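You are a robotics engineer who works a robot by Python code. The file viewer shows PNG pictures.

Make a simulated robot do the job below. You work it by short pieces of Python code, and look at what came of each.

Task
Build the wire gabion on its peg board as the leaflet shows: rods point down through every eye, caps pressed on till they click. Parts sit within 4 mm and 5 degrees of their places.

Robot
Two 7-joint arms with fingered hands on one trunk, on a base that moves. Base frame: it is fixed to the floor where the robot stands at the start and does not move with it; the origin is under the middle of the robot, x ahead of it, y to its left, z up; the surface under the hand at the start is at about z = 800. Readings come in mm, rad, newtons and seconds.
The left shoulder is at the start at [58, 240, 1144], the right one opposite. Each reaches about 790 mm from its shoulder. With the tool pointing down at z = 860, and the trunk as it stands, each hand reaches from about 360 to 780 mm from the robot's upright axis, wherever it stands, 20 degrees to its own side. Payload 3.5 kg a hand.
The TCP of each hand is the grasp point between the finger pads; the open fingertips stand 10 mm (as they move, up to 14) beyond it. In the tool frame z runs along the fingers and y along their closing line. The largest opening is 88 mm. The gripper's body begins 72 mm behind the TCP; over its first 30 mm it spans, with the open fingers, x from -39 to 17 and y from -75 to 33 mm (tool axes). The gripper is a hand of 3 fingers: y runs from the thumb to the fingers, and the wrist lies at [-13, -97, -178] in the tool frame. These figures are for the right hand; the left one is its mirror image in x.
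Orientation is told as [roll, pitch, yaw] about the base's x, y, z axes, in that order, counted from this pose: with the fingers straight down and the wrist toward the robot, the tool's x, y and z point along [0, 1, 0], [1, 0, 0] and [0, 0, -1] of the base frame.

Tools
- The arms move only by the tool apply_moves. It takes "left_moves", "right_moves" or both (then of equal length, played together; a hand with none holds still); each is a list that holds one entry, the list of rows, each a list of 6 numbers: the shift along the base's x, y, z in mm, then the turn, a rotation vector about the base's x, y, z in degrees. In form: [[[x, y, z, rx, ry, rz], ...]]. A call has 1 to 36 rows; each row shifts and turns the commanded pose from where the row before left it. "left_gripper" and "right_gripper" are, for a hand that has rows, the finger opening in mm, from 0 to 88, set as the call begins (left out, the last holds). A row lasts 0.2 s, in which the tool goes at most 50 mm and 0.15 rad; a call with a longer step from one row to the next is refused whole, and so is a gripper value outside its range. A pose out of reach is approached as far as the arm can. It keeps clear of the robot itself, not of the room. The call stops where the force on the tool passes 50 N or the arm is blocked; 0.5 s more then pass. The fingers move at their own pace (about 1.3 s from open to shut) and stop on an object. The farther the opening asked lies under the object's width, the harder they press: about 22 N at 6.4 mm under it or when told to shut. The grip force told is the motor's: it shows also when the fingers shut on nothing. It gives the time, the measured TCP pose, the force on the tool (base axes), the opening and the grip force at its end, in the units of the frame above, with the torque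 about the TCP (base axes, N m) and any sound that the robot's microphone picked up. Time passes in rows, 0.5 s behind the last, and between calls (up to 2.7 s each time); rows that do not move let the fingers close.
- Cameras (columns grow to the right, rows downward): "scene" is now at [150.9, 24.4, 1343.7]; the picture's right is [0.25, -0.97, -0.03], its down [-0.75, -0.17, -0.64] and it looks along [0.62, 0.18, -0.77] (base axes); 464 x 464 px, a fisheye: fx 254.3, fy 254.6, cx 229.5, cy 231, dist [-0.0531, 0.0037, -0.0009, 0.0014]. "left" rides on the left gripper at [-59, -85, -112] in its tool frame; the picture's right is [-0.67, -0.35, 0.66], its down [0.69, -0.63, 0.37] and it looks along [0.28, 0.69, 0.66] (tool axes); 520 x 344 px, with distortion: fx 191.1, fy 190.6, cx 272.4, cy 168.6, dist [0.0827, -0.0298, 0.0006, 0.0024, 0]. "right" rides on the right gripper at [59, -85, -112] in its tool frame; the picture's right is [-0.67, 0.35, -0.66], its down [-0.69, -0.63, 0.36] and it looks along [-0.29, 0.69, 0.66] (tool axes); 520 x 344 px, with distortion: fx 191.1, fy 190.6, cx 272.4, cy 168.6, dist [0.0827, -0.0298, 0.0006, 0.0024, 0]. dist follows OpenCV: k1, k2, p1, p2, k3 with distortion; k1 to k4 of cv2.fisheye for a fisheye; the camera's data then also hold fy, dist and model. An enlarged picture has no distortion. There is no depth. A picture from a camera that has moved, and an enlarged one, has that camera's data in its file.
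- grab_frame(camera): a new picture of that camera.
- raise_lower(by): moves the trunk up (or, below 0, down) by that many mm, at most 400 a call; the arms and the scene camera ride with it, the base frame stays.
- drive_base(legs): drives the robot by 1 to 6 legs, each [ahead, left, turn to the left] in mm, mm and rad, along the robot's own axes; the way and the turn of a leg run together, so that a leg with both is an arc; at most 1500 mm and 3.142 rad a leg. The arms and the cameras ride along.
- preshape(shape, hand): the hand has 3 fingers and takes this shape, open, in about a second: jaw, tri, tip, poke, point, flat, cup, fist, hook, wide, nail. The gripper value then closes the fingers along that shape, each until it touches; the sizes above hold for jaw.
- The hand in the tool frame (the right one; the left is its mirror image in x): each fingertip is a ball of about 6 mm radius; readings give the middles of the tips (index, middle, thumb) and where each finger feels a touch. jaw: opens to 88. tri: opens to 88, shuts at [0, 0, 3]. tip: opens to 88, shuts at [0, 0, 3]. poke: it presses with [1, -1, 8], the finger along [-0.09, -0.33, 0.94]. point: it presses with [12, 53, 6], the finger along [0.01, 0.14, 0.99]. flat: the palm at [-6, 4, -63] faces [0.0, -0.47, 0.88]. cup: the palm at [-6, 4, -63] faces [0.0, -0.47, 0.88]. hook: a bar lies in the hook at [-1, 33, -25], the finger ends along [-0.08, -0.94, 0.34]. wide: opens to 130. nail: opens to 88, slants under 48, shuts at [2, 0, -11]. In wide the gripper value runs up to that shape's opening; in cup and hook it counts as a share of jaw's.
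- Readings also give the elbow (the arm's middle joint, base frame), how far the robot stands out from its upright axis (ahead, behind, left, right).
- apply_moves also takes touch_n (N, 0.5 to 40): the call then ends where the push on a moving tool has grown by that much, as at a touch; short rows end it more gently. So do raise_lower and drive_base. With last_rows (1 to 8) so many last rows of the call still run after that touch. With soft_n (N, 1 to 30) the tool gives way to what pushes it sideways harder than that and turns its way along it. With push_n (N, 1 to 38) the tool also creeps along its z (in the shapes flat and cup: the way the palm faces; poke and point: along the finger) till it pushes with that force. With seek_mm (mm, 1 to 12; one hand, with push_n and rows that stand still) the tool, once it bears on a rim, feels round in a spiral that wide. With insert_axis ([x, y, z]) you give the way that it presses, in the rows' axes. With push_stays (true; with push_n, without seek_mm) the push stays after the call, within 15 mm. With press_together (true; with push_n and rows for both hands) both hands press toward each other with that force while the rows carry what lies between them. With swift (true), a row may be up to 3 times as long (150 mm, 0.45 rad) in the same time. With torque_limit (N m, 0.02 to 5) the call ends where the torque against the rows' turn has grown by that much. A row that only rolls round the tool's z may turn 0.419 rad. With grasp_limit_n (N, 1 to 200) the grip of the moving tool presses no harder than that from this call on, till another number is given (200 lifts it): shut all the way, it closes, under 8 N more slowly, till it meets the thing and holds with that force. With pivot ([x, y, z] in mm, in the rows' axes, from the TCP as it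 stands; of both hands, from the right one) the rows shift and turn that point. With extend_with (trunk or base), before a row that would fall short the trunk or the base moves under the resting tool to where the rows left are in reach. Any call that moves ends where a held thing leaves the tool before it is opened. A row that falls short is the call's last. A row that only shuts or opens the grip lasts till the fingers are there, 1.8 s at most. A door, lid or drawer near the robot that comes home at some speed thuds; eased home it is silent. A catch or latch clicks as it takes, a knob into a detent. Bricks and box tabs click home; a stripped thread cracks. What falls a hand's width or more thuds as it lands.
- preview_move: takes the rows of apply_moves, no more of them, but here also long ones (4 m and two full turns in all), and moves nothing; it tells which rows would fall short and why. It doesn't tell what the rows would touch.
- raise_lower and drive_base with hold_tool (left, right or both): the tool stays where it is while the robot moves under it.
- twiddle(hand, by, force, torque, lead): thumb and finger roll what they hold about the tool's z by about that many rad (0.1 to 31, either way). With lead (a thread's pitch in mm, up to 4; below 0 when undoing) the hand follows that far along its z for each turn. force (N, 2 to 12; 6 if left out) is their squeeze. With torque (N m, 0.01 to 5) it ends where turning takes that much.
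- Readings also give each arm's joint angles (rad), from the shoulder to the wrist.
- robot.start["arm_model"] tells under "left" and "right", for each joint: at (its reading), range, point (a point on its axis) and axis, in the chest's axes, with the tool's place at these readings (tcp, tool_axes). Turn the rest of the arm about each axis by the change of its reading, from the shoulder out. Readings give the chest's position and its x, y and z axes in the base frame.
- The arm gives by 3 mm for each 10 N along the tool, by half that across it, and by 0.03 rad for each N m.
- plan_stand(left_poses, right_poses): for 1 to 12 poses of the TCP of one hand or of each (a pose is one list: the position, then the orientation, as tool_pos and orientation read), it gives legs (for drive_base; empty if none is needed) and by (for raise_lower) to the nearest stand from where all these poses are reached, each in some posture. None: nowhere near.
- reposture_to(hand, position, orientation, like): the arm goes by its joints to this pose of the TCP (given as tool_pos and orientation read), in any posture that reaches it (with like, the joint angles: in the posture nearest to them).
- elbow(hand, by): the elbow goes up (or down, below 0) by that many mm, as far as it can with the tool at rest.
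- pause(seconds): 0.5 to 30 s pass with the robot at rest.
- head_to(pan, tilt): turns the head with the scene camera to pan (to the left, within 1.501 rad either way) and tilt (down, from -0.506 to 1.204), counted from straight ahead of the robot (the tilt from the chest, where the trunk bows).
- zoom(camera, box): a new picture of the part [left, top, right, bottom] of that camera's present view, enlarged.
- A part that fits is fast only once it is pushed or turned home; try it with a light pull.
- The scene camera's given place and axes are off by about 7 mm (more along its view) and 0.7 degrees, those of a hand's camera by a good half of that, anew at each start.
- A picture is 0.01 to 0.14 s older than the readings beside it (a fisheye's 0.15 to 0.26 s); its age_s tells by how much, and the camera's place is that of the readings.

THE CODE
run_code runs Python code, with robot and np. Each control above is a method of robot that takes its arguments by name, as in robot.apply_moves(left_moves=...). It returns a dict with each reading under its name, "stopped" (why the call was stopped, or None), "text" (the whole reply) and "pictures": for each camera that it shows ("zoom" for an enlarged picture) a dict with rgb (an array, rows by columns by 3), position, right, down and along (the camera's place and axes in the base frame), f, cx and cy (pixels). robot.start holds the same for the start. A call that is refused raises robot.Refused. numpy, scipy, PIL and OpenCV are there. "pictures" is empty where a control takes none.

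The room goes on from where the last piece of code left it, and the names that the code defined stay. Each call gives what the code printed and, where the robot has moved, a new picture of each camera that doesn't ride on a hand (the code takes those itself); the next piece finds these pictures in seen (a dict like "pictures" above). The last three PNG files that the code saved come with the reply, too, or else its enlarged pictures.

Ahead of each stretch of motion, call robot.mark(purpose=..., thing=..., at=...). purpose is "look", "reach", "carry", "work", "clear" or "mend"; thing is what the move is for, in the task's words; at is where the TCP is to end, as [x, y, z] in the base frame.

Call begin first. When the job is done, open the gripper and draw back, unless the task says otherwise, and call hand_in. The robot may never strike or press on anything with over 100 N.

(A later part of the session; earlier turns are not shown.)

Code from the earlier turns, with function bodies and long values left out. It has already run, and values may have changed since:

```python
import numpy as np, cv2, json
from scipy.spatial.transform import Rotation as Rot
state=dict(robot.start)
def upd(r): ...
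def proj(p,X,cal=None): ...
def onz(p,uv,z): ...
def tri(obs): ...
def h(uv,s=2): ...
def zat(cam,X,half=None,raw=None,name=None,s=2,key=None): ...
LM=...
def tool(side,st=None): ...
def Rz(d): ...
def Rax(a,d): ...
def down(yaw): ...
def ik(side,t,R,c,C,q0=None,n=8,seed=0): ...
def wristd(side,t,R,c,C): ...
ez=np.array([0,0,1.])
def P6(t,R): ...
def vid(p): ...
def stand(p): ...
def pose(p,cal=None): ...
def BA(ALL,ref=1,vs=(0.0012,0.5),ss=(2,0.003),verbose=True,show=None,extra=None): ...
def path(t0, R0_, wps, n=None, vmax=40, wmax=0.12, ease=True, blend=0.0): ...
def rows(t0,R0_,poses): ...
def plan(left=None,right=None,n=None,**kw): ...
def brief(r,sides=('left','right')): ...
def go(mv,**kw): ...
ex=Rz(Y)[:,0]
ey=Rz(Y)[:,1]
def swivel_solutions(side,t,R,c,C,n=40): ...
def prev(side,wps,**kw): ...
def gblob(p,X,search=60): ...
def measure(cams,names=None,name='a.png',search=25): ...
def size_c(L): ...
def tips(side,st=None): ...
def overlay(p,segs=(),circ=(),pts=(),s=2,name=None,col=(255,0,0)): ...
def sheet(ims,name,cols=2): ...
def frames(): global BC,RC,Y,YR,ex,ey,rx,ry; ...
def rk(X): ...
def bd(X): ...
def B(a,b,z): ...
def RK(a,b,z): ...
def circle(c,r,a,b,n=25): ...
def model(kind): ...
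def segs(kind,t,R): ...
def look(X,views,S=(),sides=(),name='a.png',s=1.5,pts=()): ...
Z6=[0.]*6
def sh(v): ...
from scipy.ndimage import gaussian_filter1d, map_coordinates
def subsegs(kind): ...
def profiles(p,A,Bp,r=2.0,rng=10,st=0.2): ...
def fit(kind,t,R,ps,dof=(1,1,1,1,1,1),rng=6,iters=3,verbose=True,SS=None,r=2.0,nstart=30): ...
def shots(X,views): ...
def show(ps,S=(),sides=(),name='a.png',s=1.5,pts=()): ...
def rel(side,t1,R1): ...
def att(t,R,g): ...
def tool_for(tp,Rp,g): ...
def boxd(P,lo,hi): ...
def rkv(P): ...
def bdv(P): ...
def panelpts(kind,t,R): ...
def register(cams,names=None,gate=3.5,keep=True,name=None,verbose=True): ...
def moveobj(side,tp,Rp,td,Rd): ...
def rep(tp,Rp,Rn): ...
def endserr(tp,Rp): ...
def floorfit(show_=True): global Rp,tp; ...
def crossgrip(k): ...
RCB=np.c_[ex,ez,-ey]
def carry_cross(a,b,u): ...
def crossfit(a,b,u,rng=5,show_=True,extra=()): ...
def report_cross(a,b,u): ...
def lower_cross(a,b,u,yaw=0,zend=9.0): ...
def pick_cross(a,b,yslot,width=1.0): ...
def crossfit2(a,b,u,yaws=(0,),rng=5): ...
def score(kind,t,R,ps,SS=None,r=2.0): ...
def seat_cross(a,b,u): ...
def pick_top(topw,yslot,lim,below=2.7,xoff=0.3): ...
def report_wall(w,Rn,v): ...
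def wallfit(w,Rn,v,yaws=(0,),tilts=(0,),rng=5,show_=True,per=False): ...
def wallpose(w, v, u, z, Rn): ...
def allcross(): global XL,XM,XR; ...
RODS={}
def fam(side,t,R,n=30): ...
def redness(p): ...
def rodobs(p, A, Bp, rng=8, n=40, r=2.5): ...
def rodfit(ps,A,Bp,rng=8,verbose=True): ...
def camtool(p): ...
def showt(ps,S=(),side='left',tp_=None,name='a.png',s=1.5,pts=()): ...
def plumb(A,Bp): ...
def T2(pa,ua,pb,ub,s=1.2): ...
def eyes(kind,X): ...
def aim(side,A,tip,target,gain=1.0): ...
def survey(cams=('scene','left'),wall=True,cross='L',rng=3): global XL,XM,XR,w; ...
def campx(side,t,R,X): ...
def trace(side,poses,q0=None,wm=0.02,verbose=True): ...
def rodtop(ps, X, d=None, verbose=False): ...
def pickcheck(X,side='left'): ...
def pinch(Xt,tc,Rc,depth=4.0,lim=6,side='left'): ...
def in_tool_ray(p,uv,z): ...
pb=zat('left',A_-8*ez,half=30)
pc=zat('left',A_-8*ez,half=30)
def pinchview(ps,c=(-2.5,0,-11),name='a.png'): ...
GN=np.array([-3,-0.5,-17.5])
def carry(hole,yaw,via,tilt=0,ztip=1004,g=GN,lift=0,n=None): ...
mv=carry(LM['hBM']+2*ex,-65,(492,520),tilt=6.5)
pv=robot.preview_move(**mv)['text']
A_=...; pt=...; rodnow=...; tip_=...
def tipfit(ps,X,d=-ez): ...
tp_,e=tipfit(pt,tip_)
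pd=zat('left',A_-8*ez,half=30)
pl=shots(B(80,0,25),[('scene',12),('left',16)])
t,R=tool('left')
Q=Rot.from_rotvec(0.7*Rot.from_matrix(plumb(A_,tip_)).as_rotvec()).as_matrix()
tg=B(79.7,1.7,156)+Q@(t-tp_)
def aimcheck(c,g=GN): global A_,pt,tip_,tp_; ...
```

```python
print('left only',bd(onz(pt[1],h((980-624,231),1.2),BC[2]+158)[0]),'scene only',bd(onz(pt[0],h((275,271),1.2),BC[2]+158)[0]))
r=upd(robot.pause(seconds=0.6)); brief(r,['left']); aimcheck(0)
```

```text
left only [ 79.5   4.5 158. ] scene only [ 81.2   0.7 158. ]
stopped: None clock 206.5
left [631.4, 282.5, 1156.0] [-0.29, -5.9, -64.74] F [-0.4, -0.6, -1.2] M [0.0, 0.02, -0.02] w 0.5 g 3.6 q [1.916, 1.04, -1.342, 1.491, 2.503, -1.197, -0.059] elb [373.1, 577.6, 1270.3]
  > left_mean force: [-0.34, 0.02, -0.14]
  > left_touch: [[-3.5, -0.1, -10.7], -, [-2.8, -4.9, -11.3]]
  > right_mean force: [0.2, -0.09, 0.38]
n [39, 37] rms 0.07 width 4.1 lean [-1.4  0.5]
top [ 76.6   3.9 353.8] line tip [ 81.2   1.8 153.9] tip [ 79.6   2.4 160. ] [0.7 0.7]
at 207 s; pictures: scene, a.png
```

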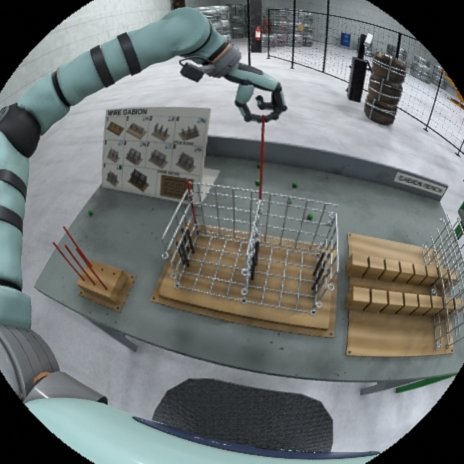

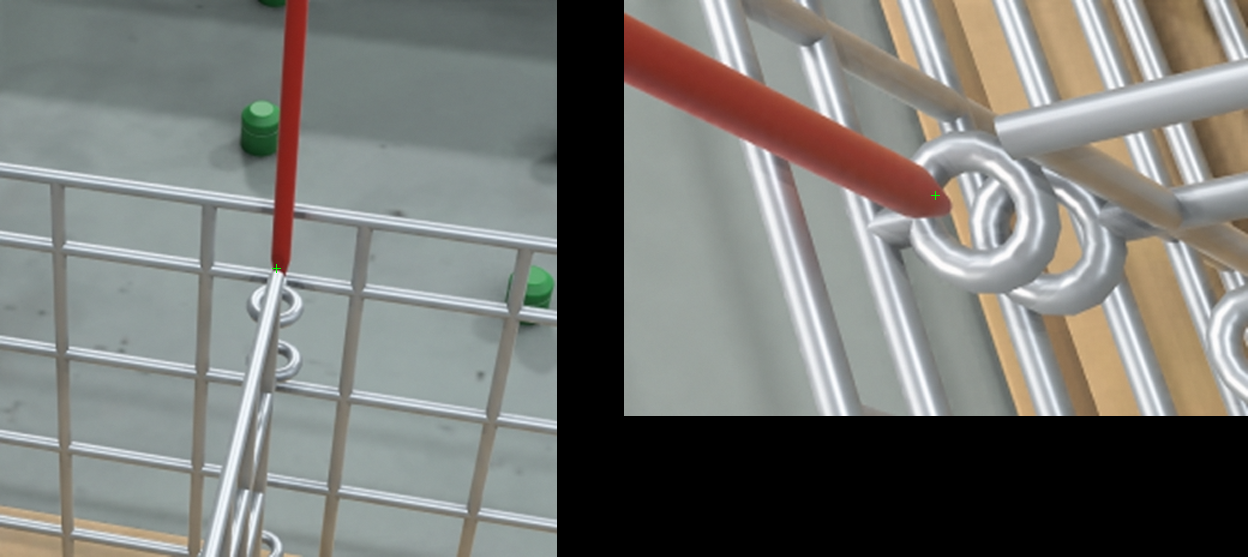

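```python
robot.mark(purpose='work',thing='second back rod through the middle eyes',at=[631,281,992])
def feed(steps,touch=2.5):
    # steps: (dz total, per-row, dv, du)
    rws=[]
    for L,per,dv,du in steps:
        n=max(1,int(round(L/per))); rws+=[sh((-L*ez+dv*ex+du*ey)/n)]*n
    kw={'touch_n':touch} if touch else {}
    r=go({'left_moves':[rws]},**kw); print(state['left_fingertips']); return r
r=feed([(6,3,0.4,-0.5),(9,3,0,0),(10,5,0,-0.4),(15,3.7,0,0)])
if not r['stopped']:
    r=feed([(12,12,0,0),(36,18,0,0),(12,12,0,0)],touch=None)
aimcheck(0)
```

```text
stopped: None clock 209.1
left [632.3, 282.9, 1115.3] [-0.29, -5.9, -64.74] F [0.4, 0.7, 0.5] M [0.02, -0.01, -0.03] w 0.5 g 2.9 q [1.855, 1.044, -1.377, 1.55, 2.433, -1.087, -0.099] elb [378.1, 582.2, 1257.1]
  > left_touch: [[-4.6, 0.5, -11.4], -, [-3.8, -4.1, -11.2]]
  > left joints allow a turn about the tool's z of: [0.873, -2.618]
[[-3.5, 4.1, -10.1], [7.6, -3.3, -45.9], [-2.0, -9.0, -11.8]]
stopped: None clock 210.3
left [631.4, 283.4, 1053.7] [-0.29, -5.9, -64.74] F [0.0, 0.1, -0.4] M [0.01, 0.01, -0.01] w 0.5 g 3.6 q [1.738, 1.035, -1.388, 1.607, 2.307, -0.965, -0.136] elb [380.3, 588.0, 1223.4]
  > left_touch: [[-3.7, 0.1, -10.5], -, [-4.2, -4.2, -10.6]]
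  > left joints allow a turn about the tool's z of: [1.047, -2.793]
[[-3.5, 4.1, -10.1], [7.6, -3.3, -45.9], [-2.0, -9.0, -11.8]]
n [20, 32] rms 0.07 width 4.2 lean [-0.5  0.3]
top [ 79.7   3.2 251.5] line tip [81.2  2.1 51.5] tip None None
at 210 s; pictures: scene, a.png
```

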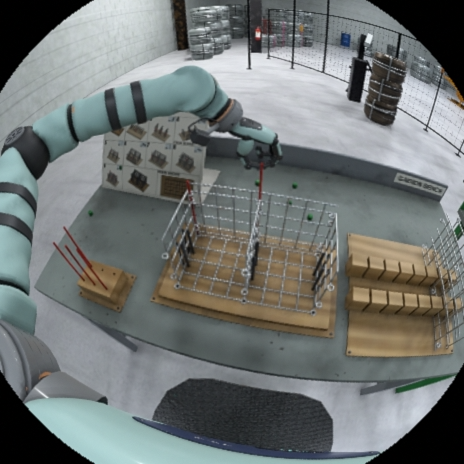

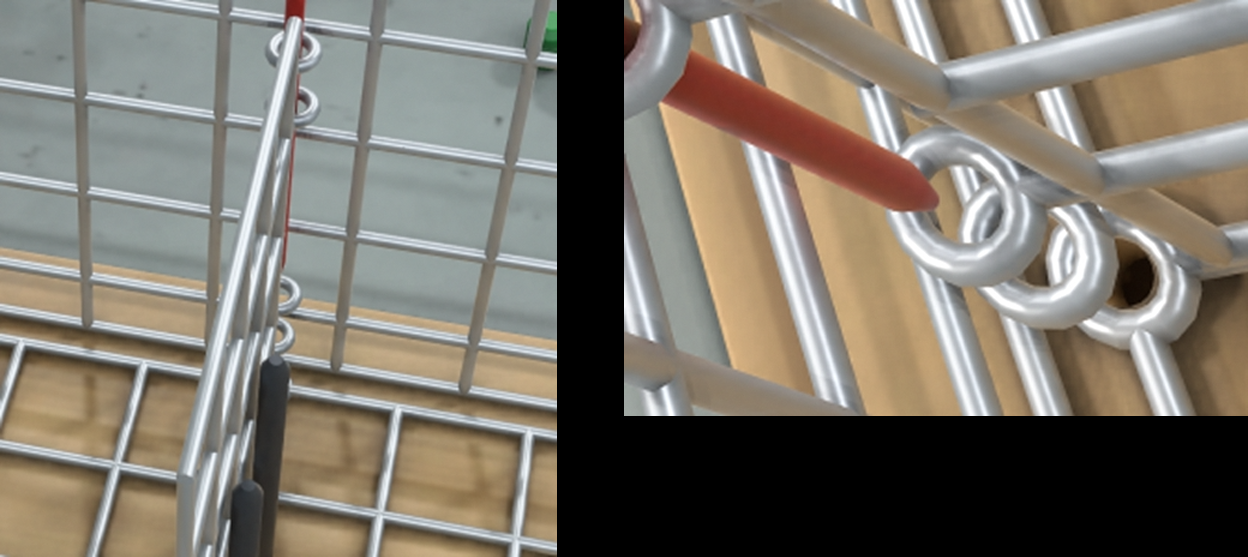

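```python
r=feed([(15,3,0,0.5),(10,5,0,0),(10,3.3,0,0),(10,5,0,0),(12,2.4,0,0),(8,4,0,-1.5)])
pt=shots(B(80,0,15),[('scene',12),('left',24)])+shots(B(80,0,180),[('scene',16),('left',60)]); show(pt,[],s=1.2)
```

```text
stopped: None clock 214.6
left [630.6, 282.5, 990.5] [-0.29, -5.9, -64.74] F [0.4, 1.6, 0.1] M [-0.02, 0.0, -0.01] w 0.0 g 3.0 q [1.641, 1.004, -1.435, 1.628, 2.196, -0.829, -0.194] elb [385.8, 591.8, 1199.1]
  > left_touch: [[-5.3, -2.1, -8.3], -, [-5.7, -2.3, -9.2]]
  > left joints allow a turn about the tool's z of: [1.396, -0.349]
[[-2.8, 1.9, -11.3], [7.1, -3.2, -45.0], [-1.8, -6.8, -12.4]]
at 215 s; pictures: scene, a.png
```

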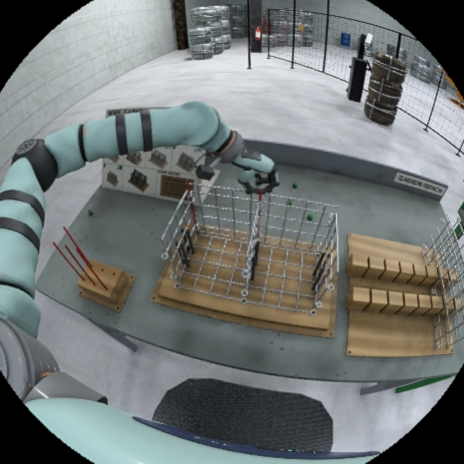

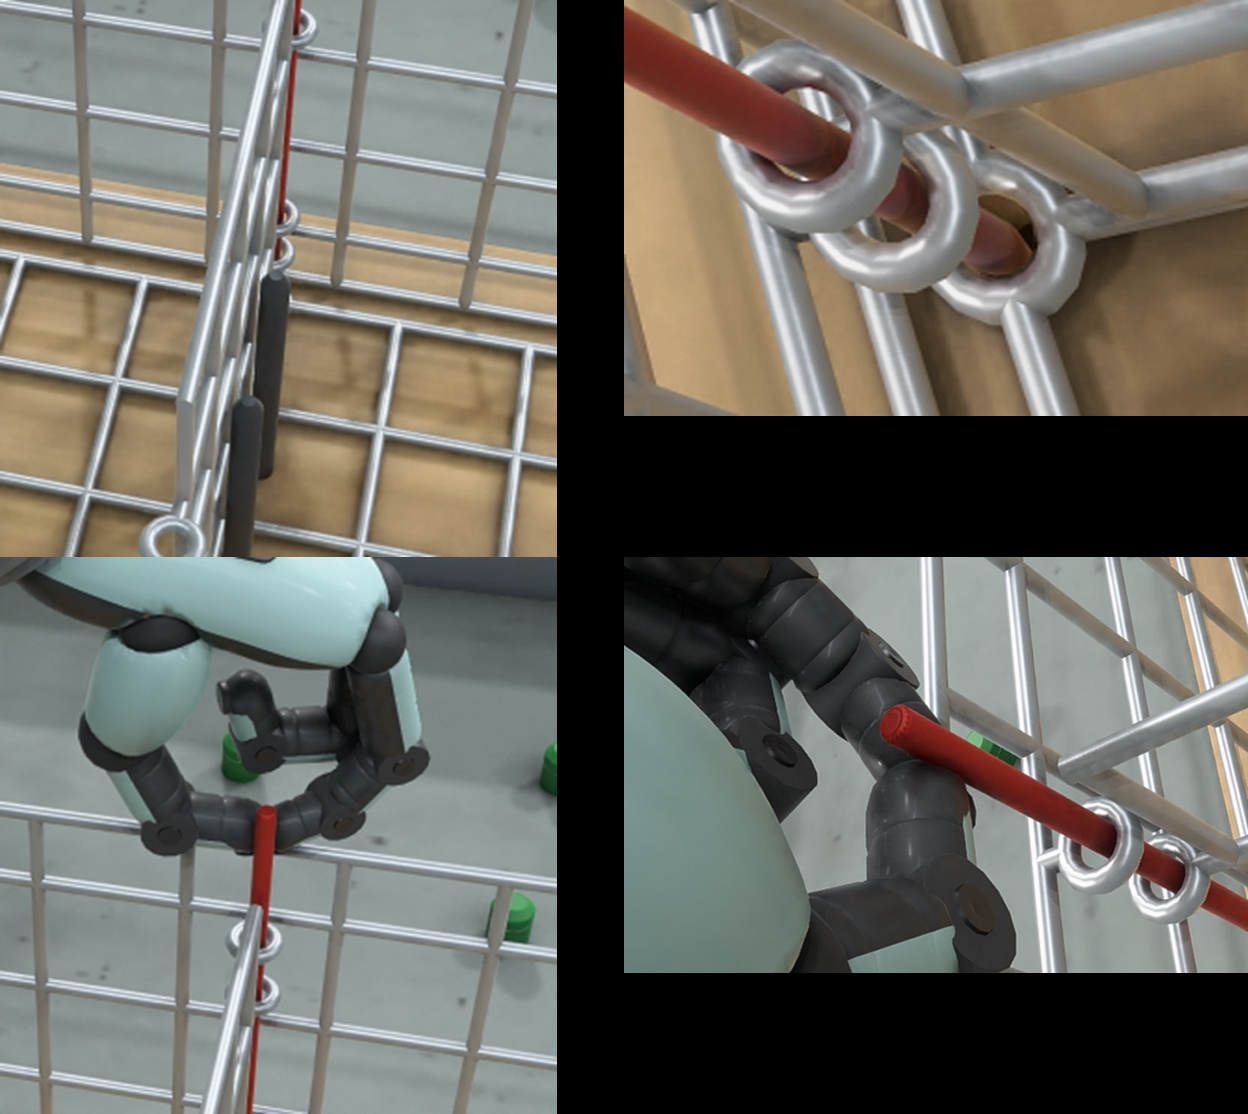

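```python
robot.mark(purpose='clear',thing='second back rod',at=[631,282,1000])
r=go({'left_moves':[[Z6,sh(3*ez),sh(7*ez)]]},left_gripper=16)
def seated(v,u,z0=187):
    register(['scene','left'],verbose=False)
    X=B(v,u,z0); ps=shots(X-8*ez,[('scene',14),('left',50)]); Xt,e=rodtop(ps,X); print('rod top',None if Xt is None else bd(Xt),e)
    pt=shots(B(v,u,15),[('scene',12),('left',24)]); show(ps+pt,[],s=1.2,pts=[Xt] if Xt is not None else []); return Xt
Xt=seated(78,0)
```

```text
stopped: None clock 216.2
left [632.2, 282.0, 998.0] [-0.46, -5.84, -64.63] F [0.0, -0.8, -0.6] M [0.02, 0.02, -0.01] w 16.2 g 0.1 q [1.655, 1.011, -1.426, 1.628, 2.211, -0.85, -0.183] elb [384.2, 590.5, 1200.7]
  > left joints allow a turn about the tool's z of: [1.396, -0.349]
rod top [ 75.9   1.4 185.6] [0.8 0.8]
at 216 s; pictures: scene, a.png
```

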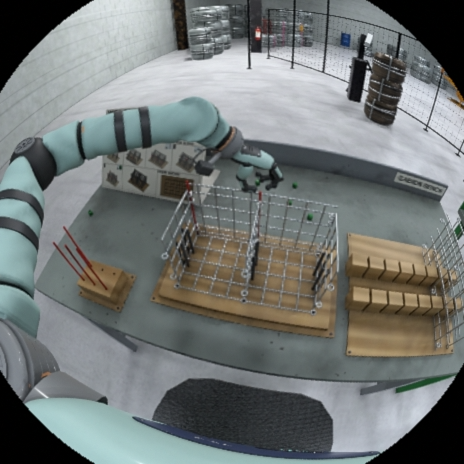

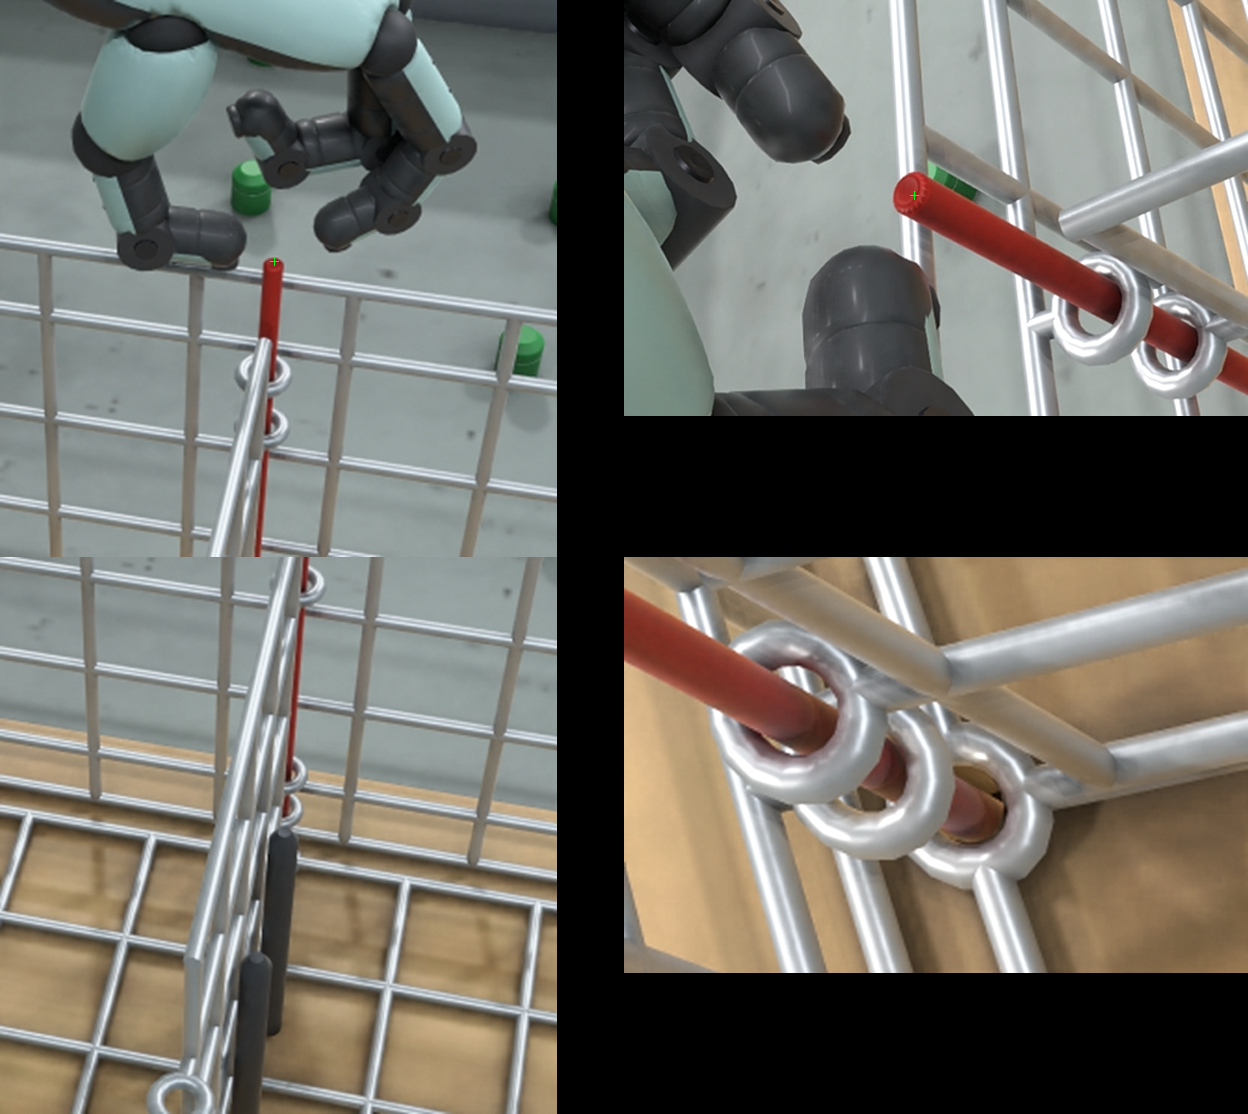

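```python
def hover(name,yaw,tilt=4,via=None):
    X=RODS[name][0]; Rf=down(yaw)@Rax([1,0,0],-tilt); hv=X-Rf@[-2.3,-0.3,2]; t,R=tool('left')
    robot.mark(purpose='reach',thing='next rod',at=[float(x) for x in hv-[0,0,19]])
    wl=[(t+(hv-t)*0.08+[0,0,22],R),(t+(hv-t)*0.85+[0,0,25],Rf),(hv,Rf)]
    mv=plan(left=wl,blend=0.45,vmax=45); pv=robot.preview_move(**mv)['text']; print(pv)
    if pv.startswith('every'): go(mv,left_gripper=14); return True
if hover('BL',-38): Xt,tc,Rc=pickcheck(RODS['BL'][0])
```

```text
every row is in reach
left fingertips at the last pose, as now bent (base frame): [[417.0, 654.0, 1020.0], [408.0, 673.0, 1048.0], [395.0, 672.0, 1020.0]]
stopped: None clock 219.8
left [408.6, 663.2, 1007.9] [0.46, -3.84, -38.45] F [1.1, 0.2, -1.2] M [0.03, 0.02, -0.01] w 15.0 g 0.1 q [1.506, 2.22, -1.676, 1.941, 2.766, -0.979, -0.878] elb [56.7, 681.6, 1262.4]
  > left joints allow a turn about the tool's z of: [0.349, -0.698]
top [ 407.4  662.4 1005.5] [0.1 0.1] in tool: by camera [-1.7  0.4  2. ] by reading [-1.4 -0.6  2.4] [[-1.7, 13.3, -9.9], [7.2, -3.6, -40.0], [-1.1, -14.0, -11.5]]
at 220 s; pictures: scene, a.png
```

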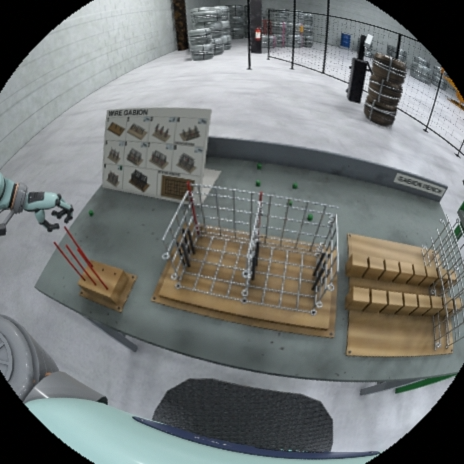

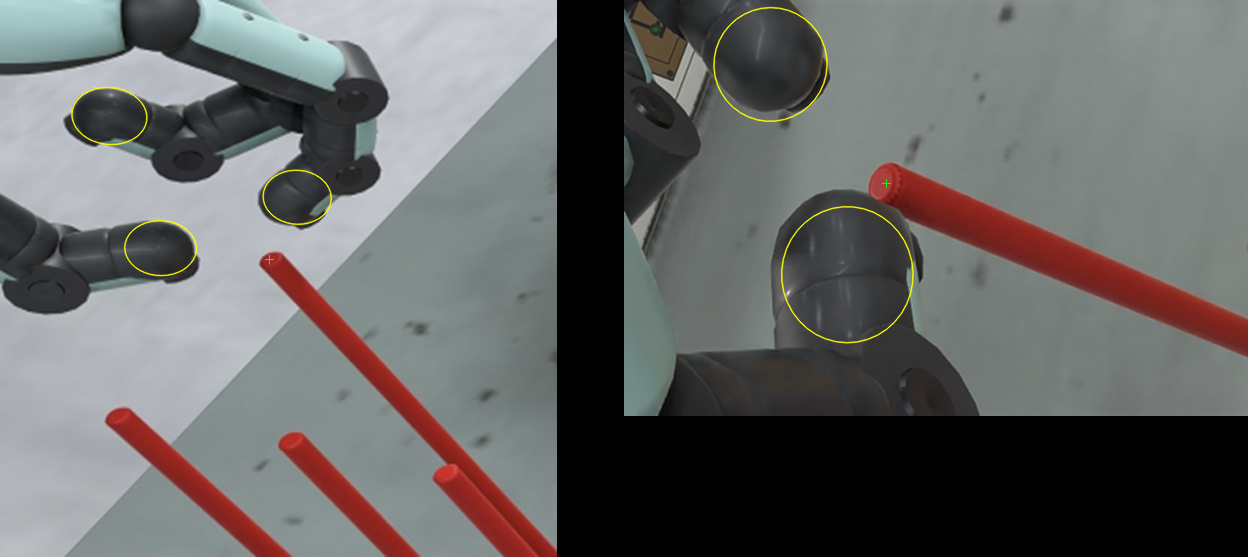

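```python
GP=np.array([-1.8,0.3,-17.5])
def lower(Xt,tc,Rc):
    d=Xt-(tc+Rc@GP); go({'left_moves':[[sh(d*[0.7,0.7,0.5]),sh(d*[0.3,0.3,0.5])]]})
    return pickcheck(Xt)
Xt,tc,Rc=lower(Xt,tc,Rc)
```

```text
stopped: None clock 220.5
left [409.8, 663.7, 989.0] [0.46, -3.95, -38.62] F [0.2, 0.5, -0.8] M [-0.02, 0.0, -0.01] w 15.0 g 0.1 q [1.497, 2.197, -1.728, 1.943, 2.765, -0.916, -0.944] elb [64.4, 683.7, 1255.2]
  > left joints allow a turn about the tool's z of: [0.349, -0.698]
top [ 407.5  662.7 1005.2] [0.1 0.1] in tool: by camera [ -2.3   0.5 -17.3] by reading [ -2.1  -0.1 -16.2] [[-1.7, 13.3, -9.9], [7.2, -3.6, -40.0], [-1.1, -14.0, -11.5]]
at 220 s; pictures: scene, a.png
```

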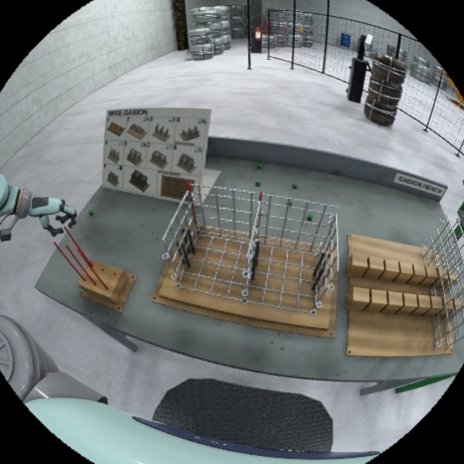

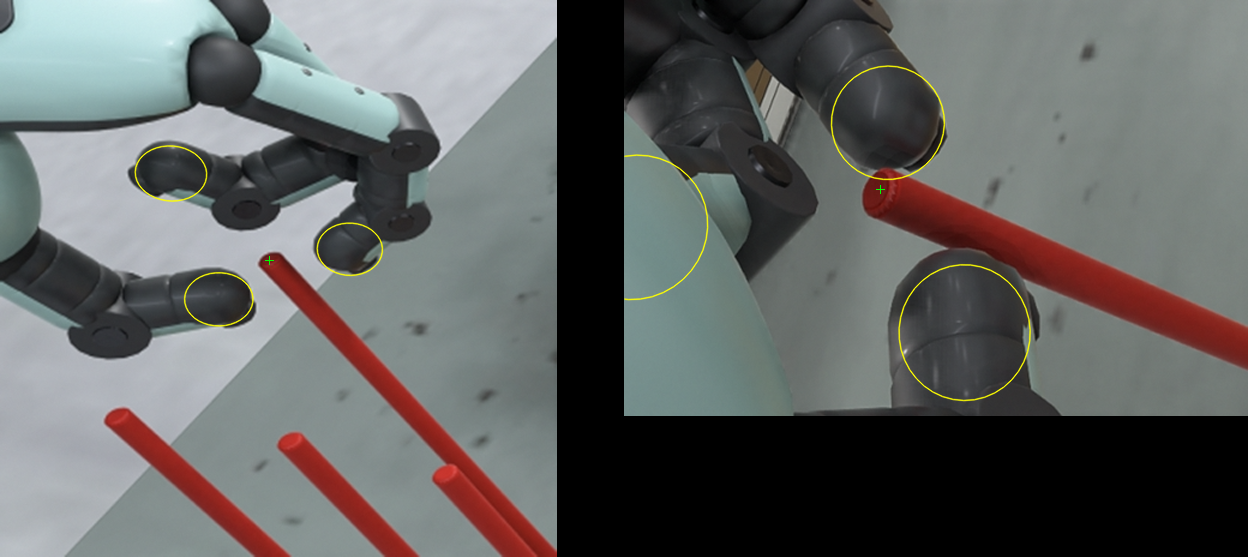

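```python
def shut(Xt,tc,Rc,lim=4.5):
    e=Rc.T@(Xt-tc)-GP; go({'left_moves':[[sh(Rc@[e[0],0,0]),Z6]]},left_gripper=0,grasp_limit_n=lim); tt=np.array(state['left_fingertips']); print(tt.tolist())
    p=zat('left',Xt-8*ez,half=30); pinchview([pb,p],name='b.png'); return tt[0,1]-tt[2,1]>12.3
print(shut(Xt,tc,Rc))
```

```text
stopped: None clock 222.1
left [409.9, 662.4, 988.0] [0.4, -3.9, -38.45] F [-0.1, 0.5, 0.3] M [0.02, -0.04, 0.0] w 0.9 g 4.2 q [1.496, 2.196, -1.726, 1.944, 2.761, -0.911, -0.941] elb [64.8, 682.0, 1258.8]
  > left_touch: [[-2.9, 0.3, -10.8], -, [-2.5, -3.6, -11.0]]
  > left joints allow a turn about the tool's z of: [0.349, -0.698]
[[-4.1, 4.0, -10.3], [7.1, -2.6, -46.3], [-1.6, -9.0, -12.4]]
True
at 222 s; pictures: scene, b.png
```

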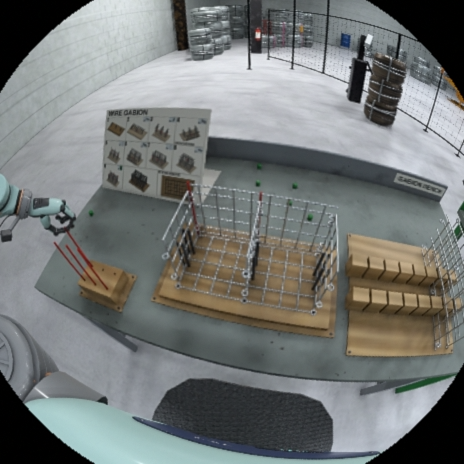

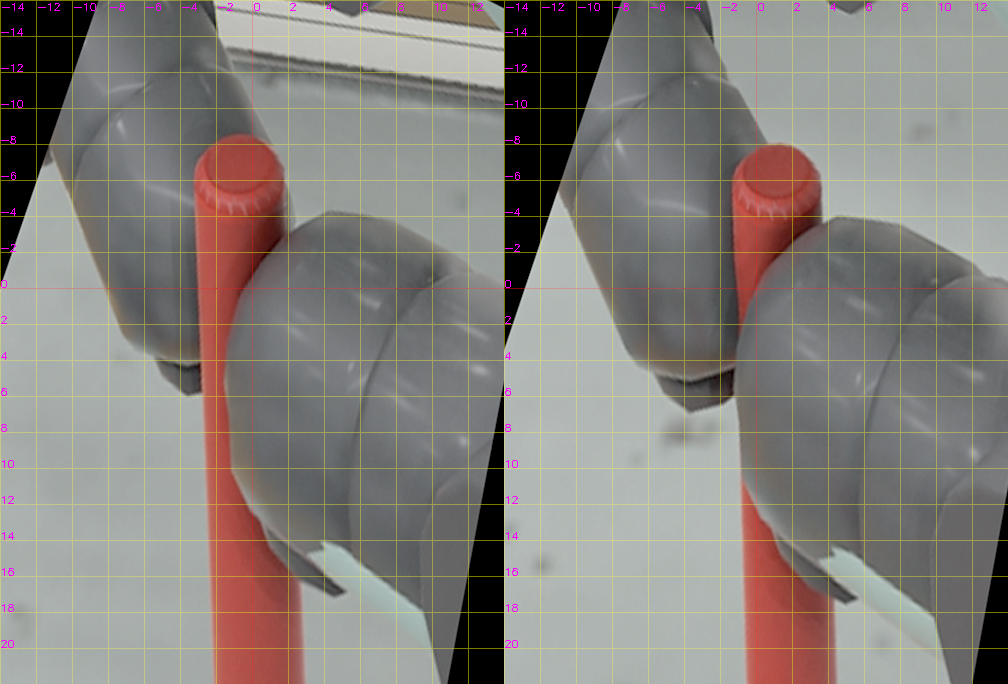

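```python
GN=np.array([-2,-1,-17.3])
robot.mark(purpose='carry',thing='third back rod',at=[645,120,990])
mv=carry(LM['hBR']+1.5*ey,-72,(490,540),tilt=5,lift=62,g=GN); pv=robot.preview_move(**mv)['text']; print(pv)
if pv.startswith('every'):
    r=go(mv); print(state['left_fingertips'])
    aimcheck(0,GN); pinchview([pb,zat('left',A_-8*ez,half=30)],name='b.png')
    survey(cross='R')
```

```text
[[-102.0, 400.0, 823.0], [-102.0, 399.0, 858.0], [-93.0, 383.0, 886.0], [-81.0, 360.0, 910.0], [-69.0, 337.0, 935.0], [-57.0, 315.0, 959.0], [-45.0, 292.0, 983.0], [-33.0, 267.0, 1004.0], [-24.0, 234.0, 1006.0], [-15.0, 200.0, 1006.0], [-5.0, 165.0, 1006.0], [4.0, 131.0, 1006.0], [13.0, 97.0, 1005.0], [22.0, 63.0, 1005.0], [31.0, 28.0, 1005.0], [40.0, -6.0, 1005.0], [49.0, -40.0, 1005.0], [59.0, -75.0, 1005.0], [68.0, -109.0, 1004.0], [77.0, -143.0, 1004.0], [82.0, -160.0, 1004.0]]
left hand would fall short: row 8 (row 8: joint 5 at its end (1 is at the shoulder); short by 17.0 mm and 0.035 rad; another posture of the arm reaches the last pose; with extend_with the robot looks for a place from which the rows are in reach)
left fingertips at the last pose, as now bent (base frame): [[640.0, 118.0, 1198.0], [647.0, 131.0, 1233.0], [637.0, 131.0, 1199.0]]
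at 222 s; pictures: scene
```

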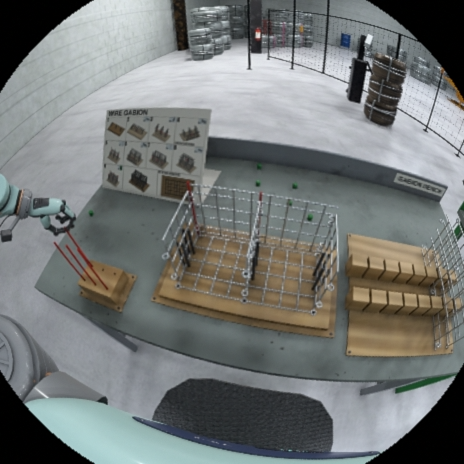

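```python
def carry(hole,yaw,via,tilt=5,ztip=1004,lift=62,n=None,yawm=-36):
    g=GN; t,R=tool('left'); Rf=down(yaw)@Rax([1,0,0],-tilt); Rm=down(yawm)@Rax([1,0,0],-tilt)
    tg=np.array([hole[0],hole[1],ztip+198])-Rf@g
    wl=[(t+lift*ez,R),(np.array([via[0],via[1],tg[2]+2]),Rm),(tg,Rf)]
    mv=plan(left=wl,blend=0.4,vmax=38,n=n); P=t+np.cumsum(np.array(mv['left_moves'][0])[:,:3],0); print(np.c_[bd(P)[:,:2],P[:,2]-198-g[2]].round(0).tolist())
    return mv
mv=carry(LM['hBR']+1.5*ey,-70,(485,520)); pv=robot.preview_move(**mv)['text']; print(pv)
if pv.startswith('every'):
    r=go(mv); print(state['left_fingertips'])
    aimcheck(0,GN); pinchview([pb,zat('left',A_-8*ez,half=30)],name='b.png')
    survey(cross='R')
```

```text
[[-102.0, 400.0, 826.0], [-102.0, 399.0, 862.0], [-94.0, 378.0, 889.0], [-83.0, 352.0, 913.0], [-72.0, 326.0, 937.0], [-61.0, 300.0, 961.0], [-50.0, 274.0, 985.0], [-39.0, 247.0, 1004.0], [-29.0, 212.0, 1006.0], [-18.0, 176.0, 1006.0], [-7.0, 141.0, 1006.0], [3.0, 106.0, 1005.0], [14.0, 70.0, 1005.0], [24.0, 35.0, 1005.0], [35.0, -1.0, 1005.0], [46.0, -36.0, 1005.0], [56.0, -72.0, 1005.0], [67.0, -107.0, 1004.0], [77.0, -143.0, 1004.0], [83.0, -160.0, 1004.0]]
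every row is in reach
left fingertips at the last pose, as now bent (base frame): [[641.0, 117.0, 1196.0], [648.0, 130.0, 1231.0], [638.0, 130.0, 1197.0]]
stopped: None clock 227.4
left [644.4, 122.4, 1186.4] [-0.4, -4.98, -70.07] F [0.0, 0.1, 0.3] M [-0.01, 0.02, -0.01] w 0.0 g 4.8 q [1.943, 0.51, -1.049, 1.073, 2.309, -1.449, 0.141] elb [435.3, 433.0, 1254.8]
  > left_touch: [[-1.8, -1.0, -9.7], -, [-1.1, -4.1, -9.8]]
  > left joints allow a turn about the tool's z of: [0.524, -1.92]
[[-3.1, 4.3, -10.0], [7.4, -2.9, -47.3], [-1.6, -9.0, -12.4]]
n [36, 36] rms 0.04 width 4.1 lean [2.9 1.8]
top [  81.5 -157.7  384. ] line tip [  70.9 -162.9  184.4] tip [  72.5 -162.6  183.7] [0.1 0.1]
wall eyes [[0.5, 2.3], [-2.6, 2.4], [0.1, 2.3], [-3.0, 2.4], [-0.3, 2.3], [-3.4, 2.4]]
R eyes [[0.7, -0.8], [-1.8, 0.1], [0.6, -1.1], [-1.9, -0.2]] [ 35.5 115.4  40.4 120.3]
at 227 s; pictures: scene, a.png, b.png
```

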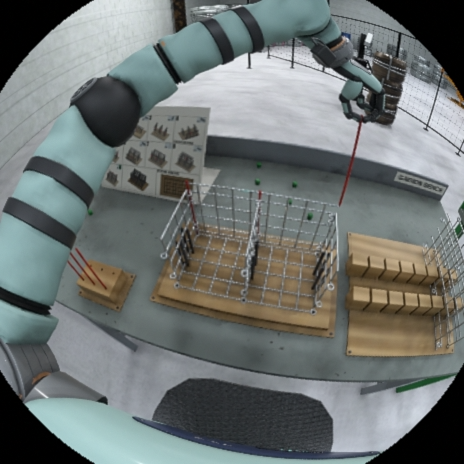

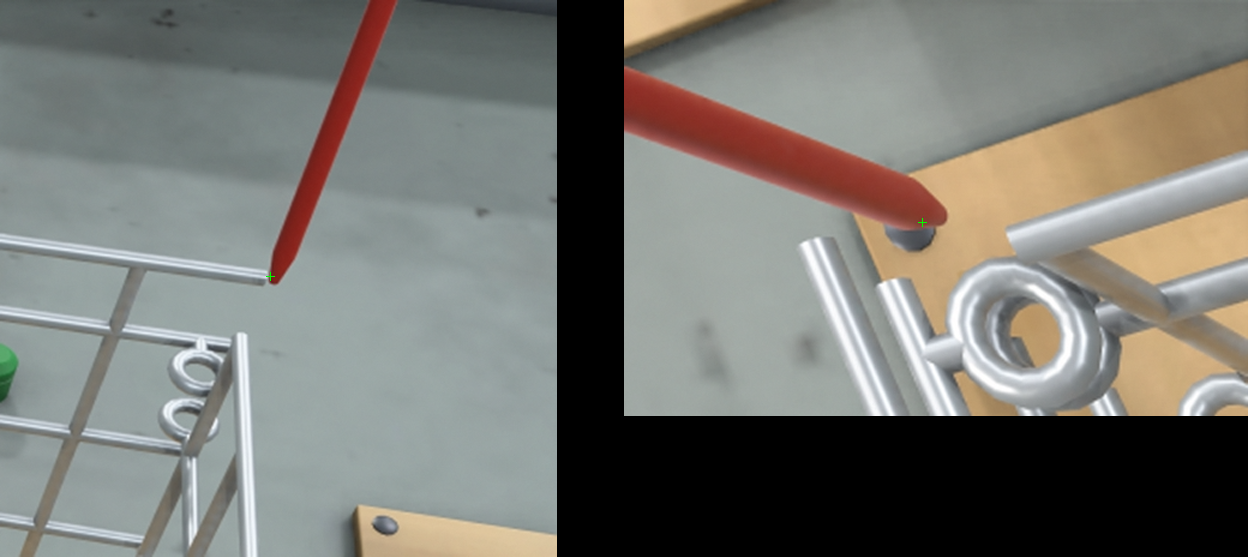

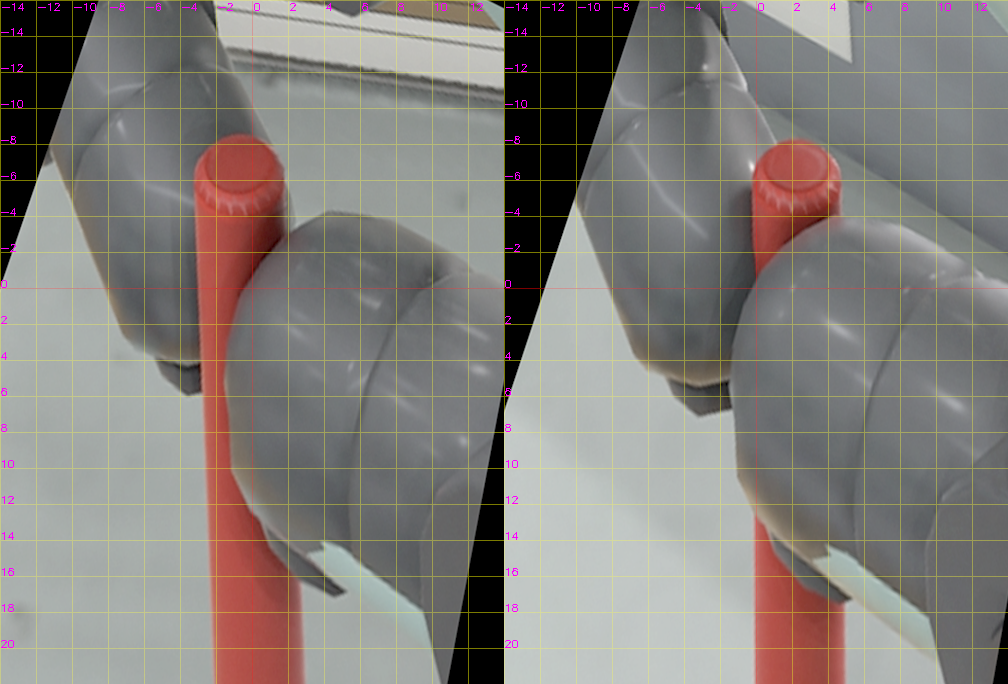

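```python
XR=(B(-0.7,-160.3,6.7),RCB.copy())
print('wall eye',T2(pt[0],(197,369),pt[1],(1024-624,330)),'cross eye',T2(pt[0],(187,419),pt[1],(1055-624,345)))
tpm=T2(pt[0],(275,282),pt[1],(944-624,217)); print(tpm); tp_=B(*tpm[0])
t,R=tool('left'); Q=plumb(A_,tp_)
tg=B(77.4,-158.3,156)+Q@(t-tp_); print(tg-t)
r=go(plan(left=[(t+(tg-t)*[0.85,0.85,0.15],Q@R),(tg,Q@R)],n=5),grasp_limit_n=3); print(state['left_fingertips'])
aimcheck(0,GN); pinchview([pb,zat('left',A_-8*ez,half=30)],name='b.png')
```

```text
wall eye (array([  76.2, -158. ,  147.8]), array([1.1, 1.1])) cross eye (array([  78.2, -160.6,  128.1]), array([0.5, 0.5]))
(array([  70.3, -162.8,  184.2]), array([0.5, 0.5]))
[ -3.2  -0.4 -27.7]
stopped: None clock 228.7
left [639.8, 121.3, 1159.1] [3.27, -4.53, -70.3] F [-0.3, -0.1, -0.4] M [-0.02, 0.01, 0.01] w 0.0 g 3.0 q [1.892, 0.546, -1.094, 1.216, 2.194, -1.34, 0.154] elb [431.5, 447.9, 1248.3]
  > left_touch: [[-1.3, 0.1, -9.5], -, [-0.6, -4.5, -9.8]]
  > left joints allow a turn about the tool's z of: [0.698, -1.92]
[[-4.0, 3.8, -9.5], [7.0, -2.8, -44.9], [-1.6, -9.0, -12.4]]
n [33, 36] rms 0.03 width 4.1 lean [ 1.8 -0.8]
top [  77.1 -156.9  356.6] line tip [  71.  -153.4  156.7] tip [  69.6 -152.7  161.8] [0.6 0.6]
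at 229 s; pictures: scene, a.png, b.png
```

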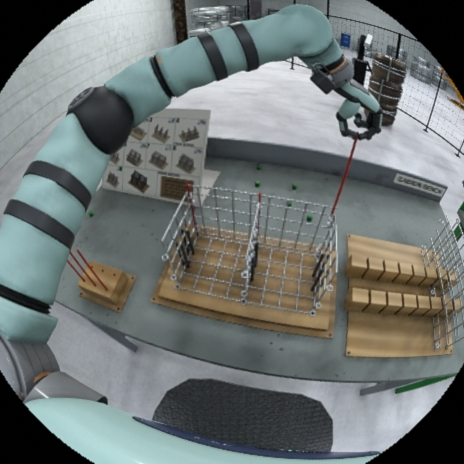

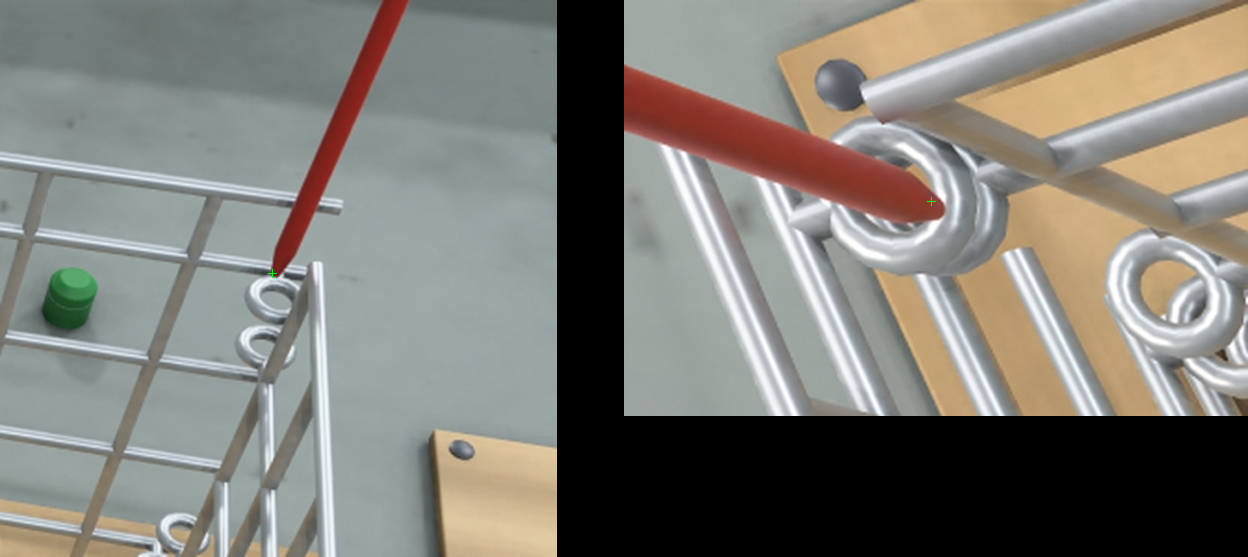

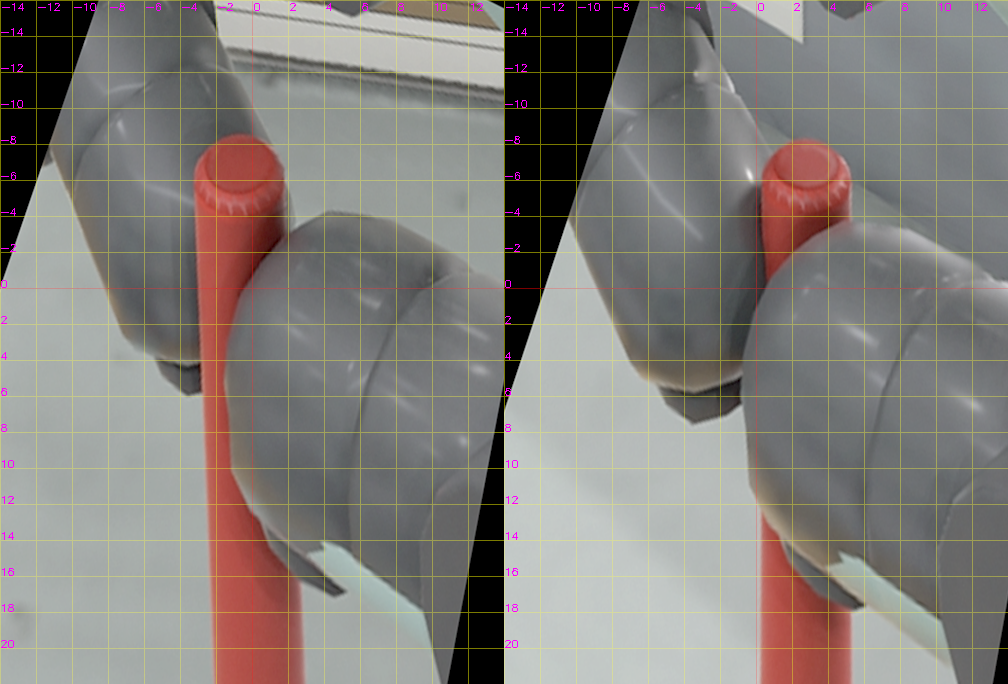

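```python
print('wall eye',T2(pt[0],(274,298),pt[1],(901-624,197)),'tip',T2(pt[0],(277,274),pt[1],(942-624,208)))
d=7.0*ex-5.6*ey-5.5*ez
r=go({'left_moves':[[sh(d*0.3),sh(d*0.45),sh(d*0.25)]]}); print(state['left_fingertips'])
aimcheck(0,GN); pinchview([pb,zat('left',A_-8*ez,half=30)],name='b.png')
```

```text
wall eye (array([  75.9, -157.1,  147.5]), array([0., 0.])) tip (array([  68.8, -152.5,  162.6]), array([0.8, 0.8]))
stopped: None clock 229.8
left [648.2, 116.3, 1152.6] [3.21, -4.53, -70.3] F [0.1, 0.0, 0.0] M [-0.05, 0.01, -0.01] w 0.0 g 3.2 q [1.887, 0.515, -1.094, 1.169, 2.189, -1.339, 0.127] elb [437.7, 437.5, 1240.6]
  > left_touch: [[-0.8, -0.7, -8.9], -, [-0.2, -4.2, -10.1]]
  > left joints allow a turn about the tool's z of: [0.698, -1.92]
[[-4.0, 3.8, -9.5], [7.0, -2.8, -44.9], [-1.6, -9.0, -12.4]]
n [30, 36] rms 0.03 width 4.1 lean [ 2.3 -0.8]
top [  82.5 -162.1  350.1] line tip [  74.8 -158.7  150.3] tip [  75.8 -159.4  152.8] [0.1 0.1]
at 230 s; pictures: scene, a.png, b.png
```

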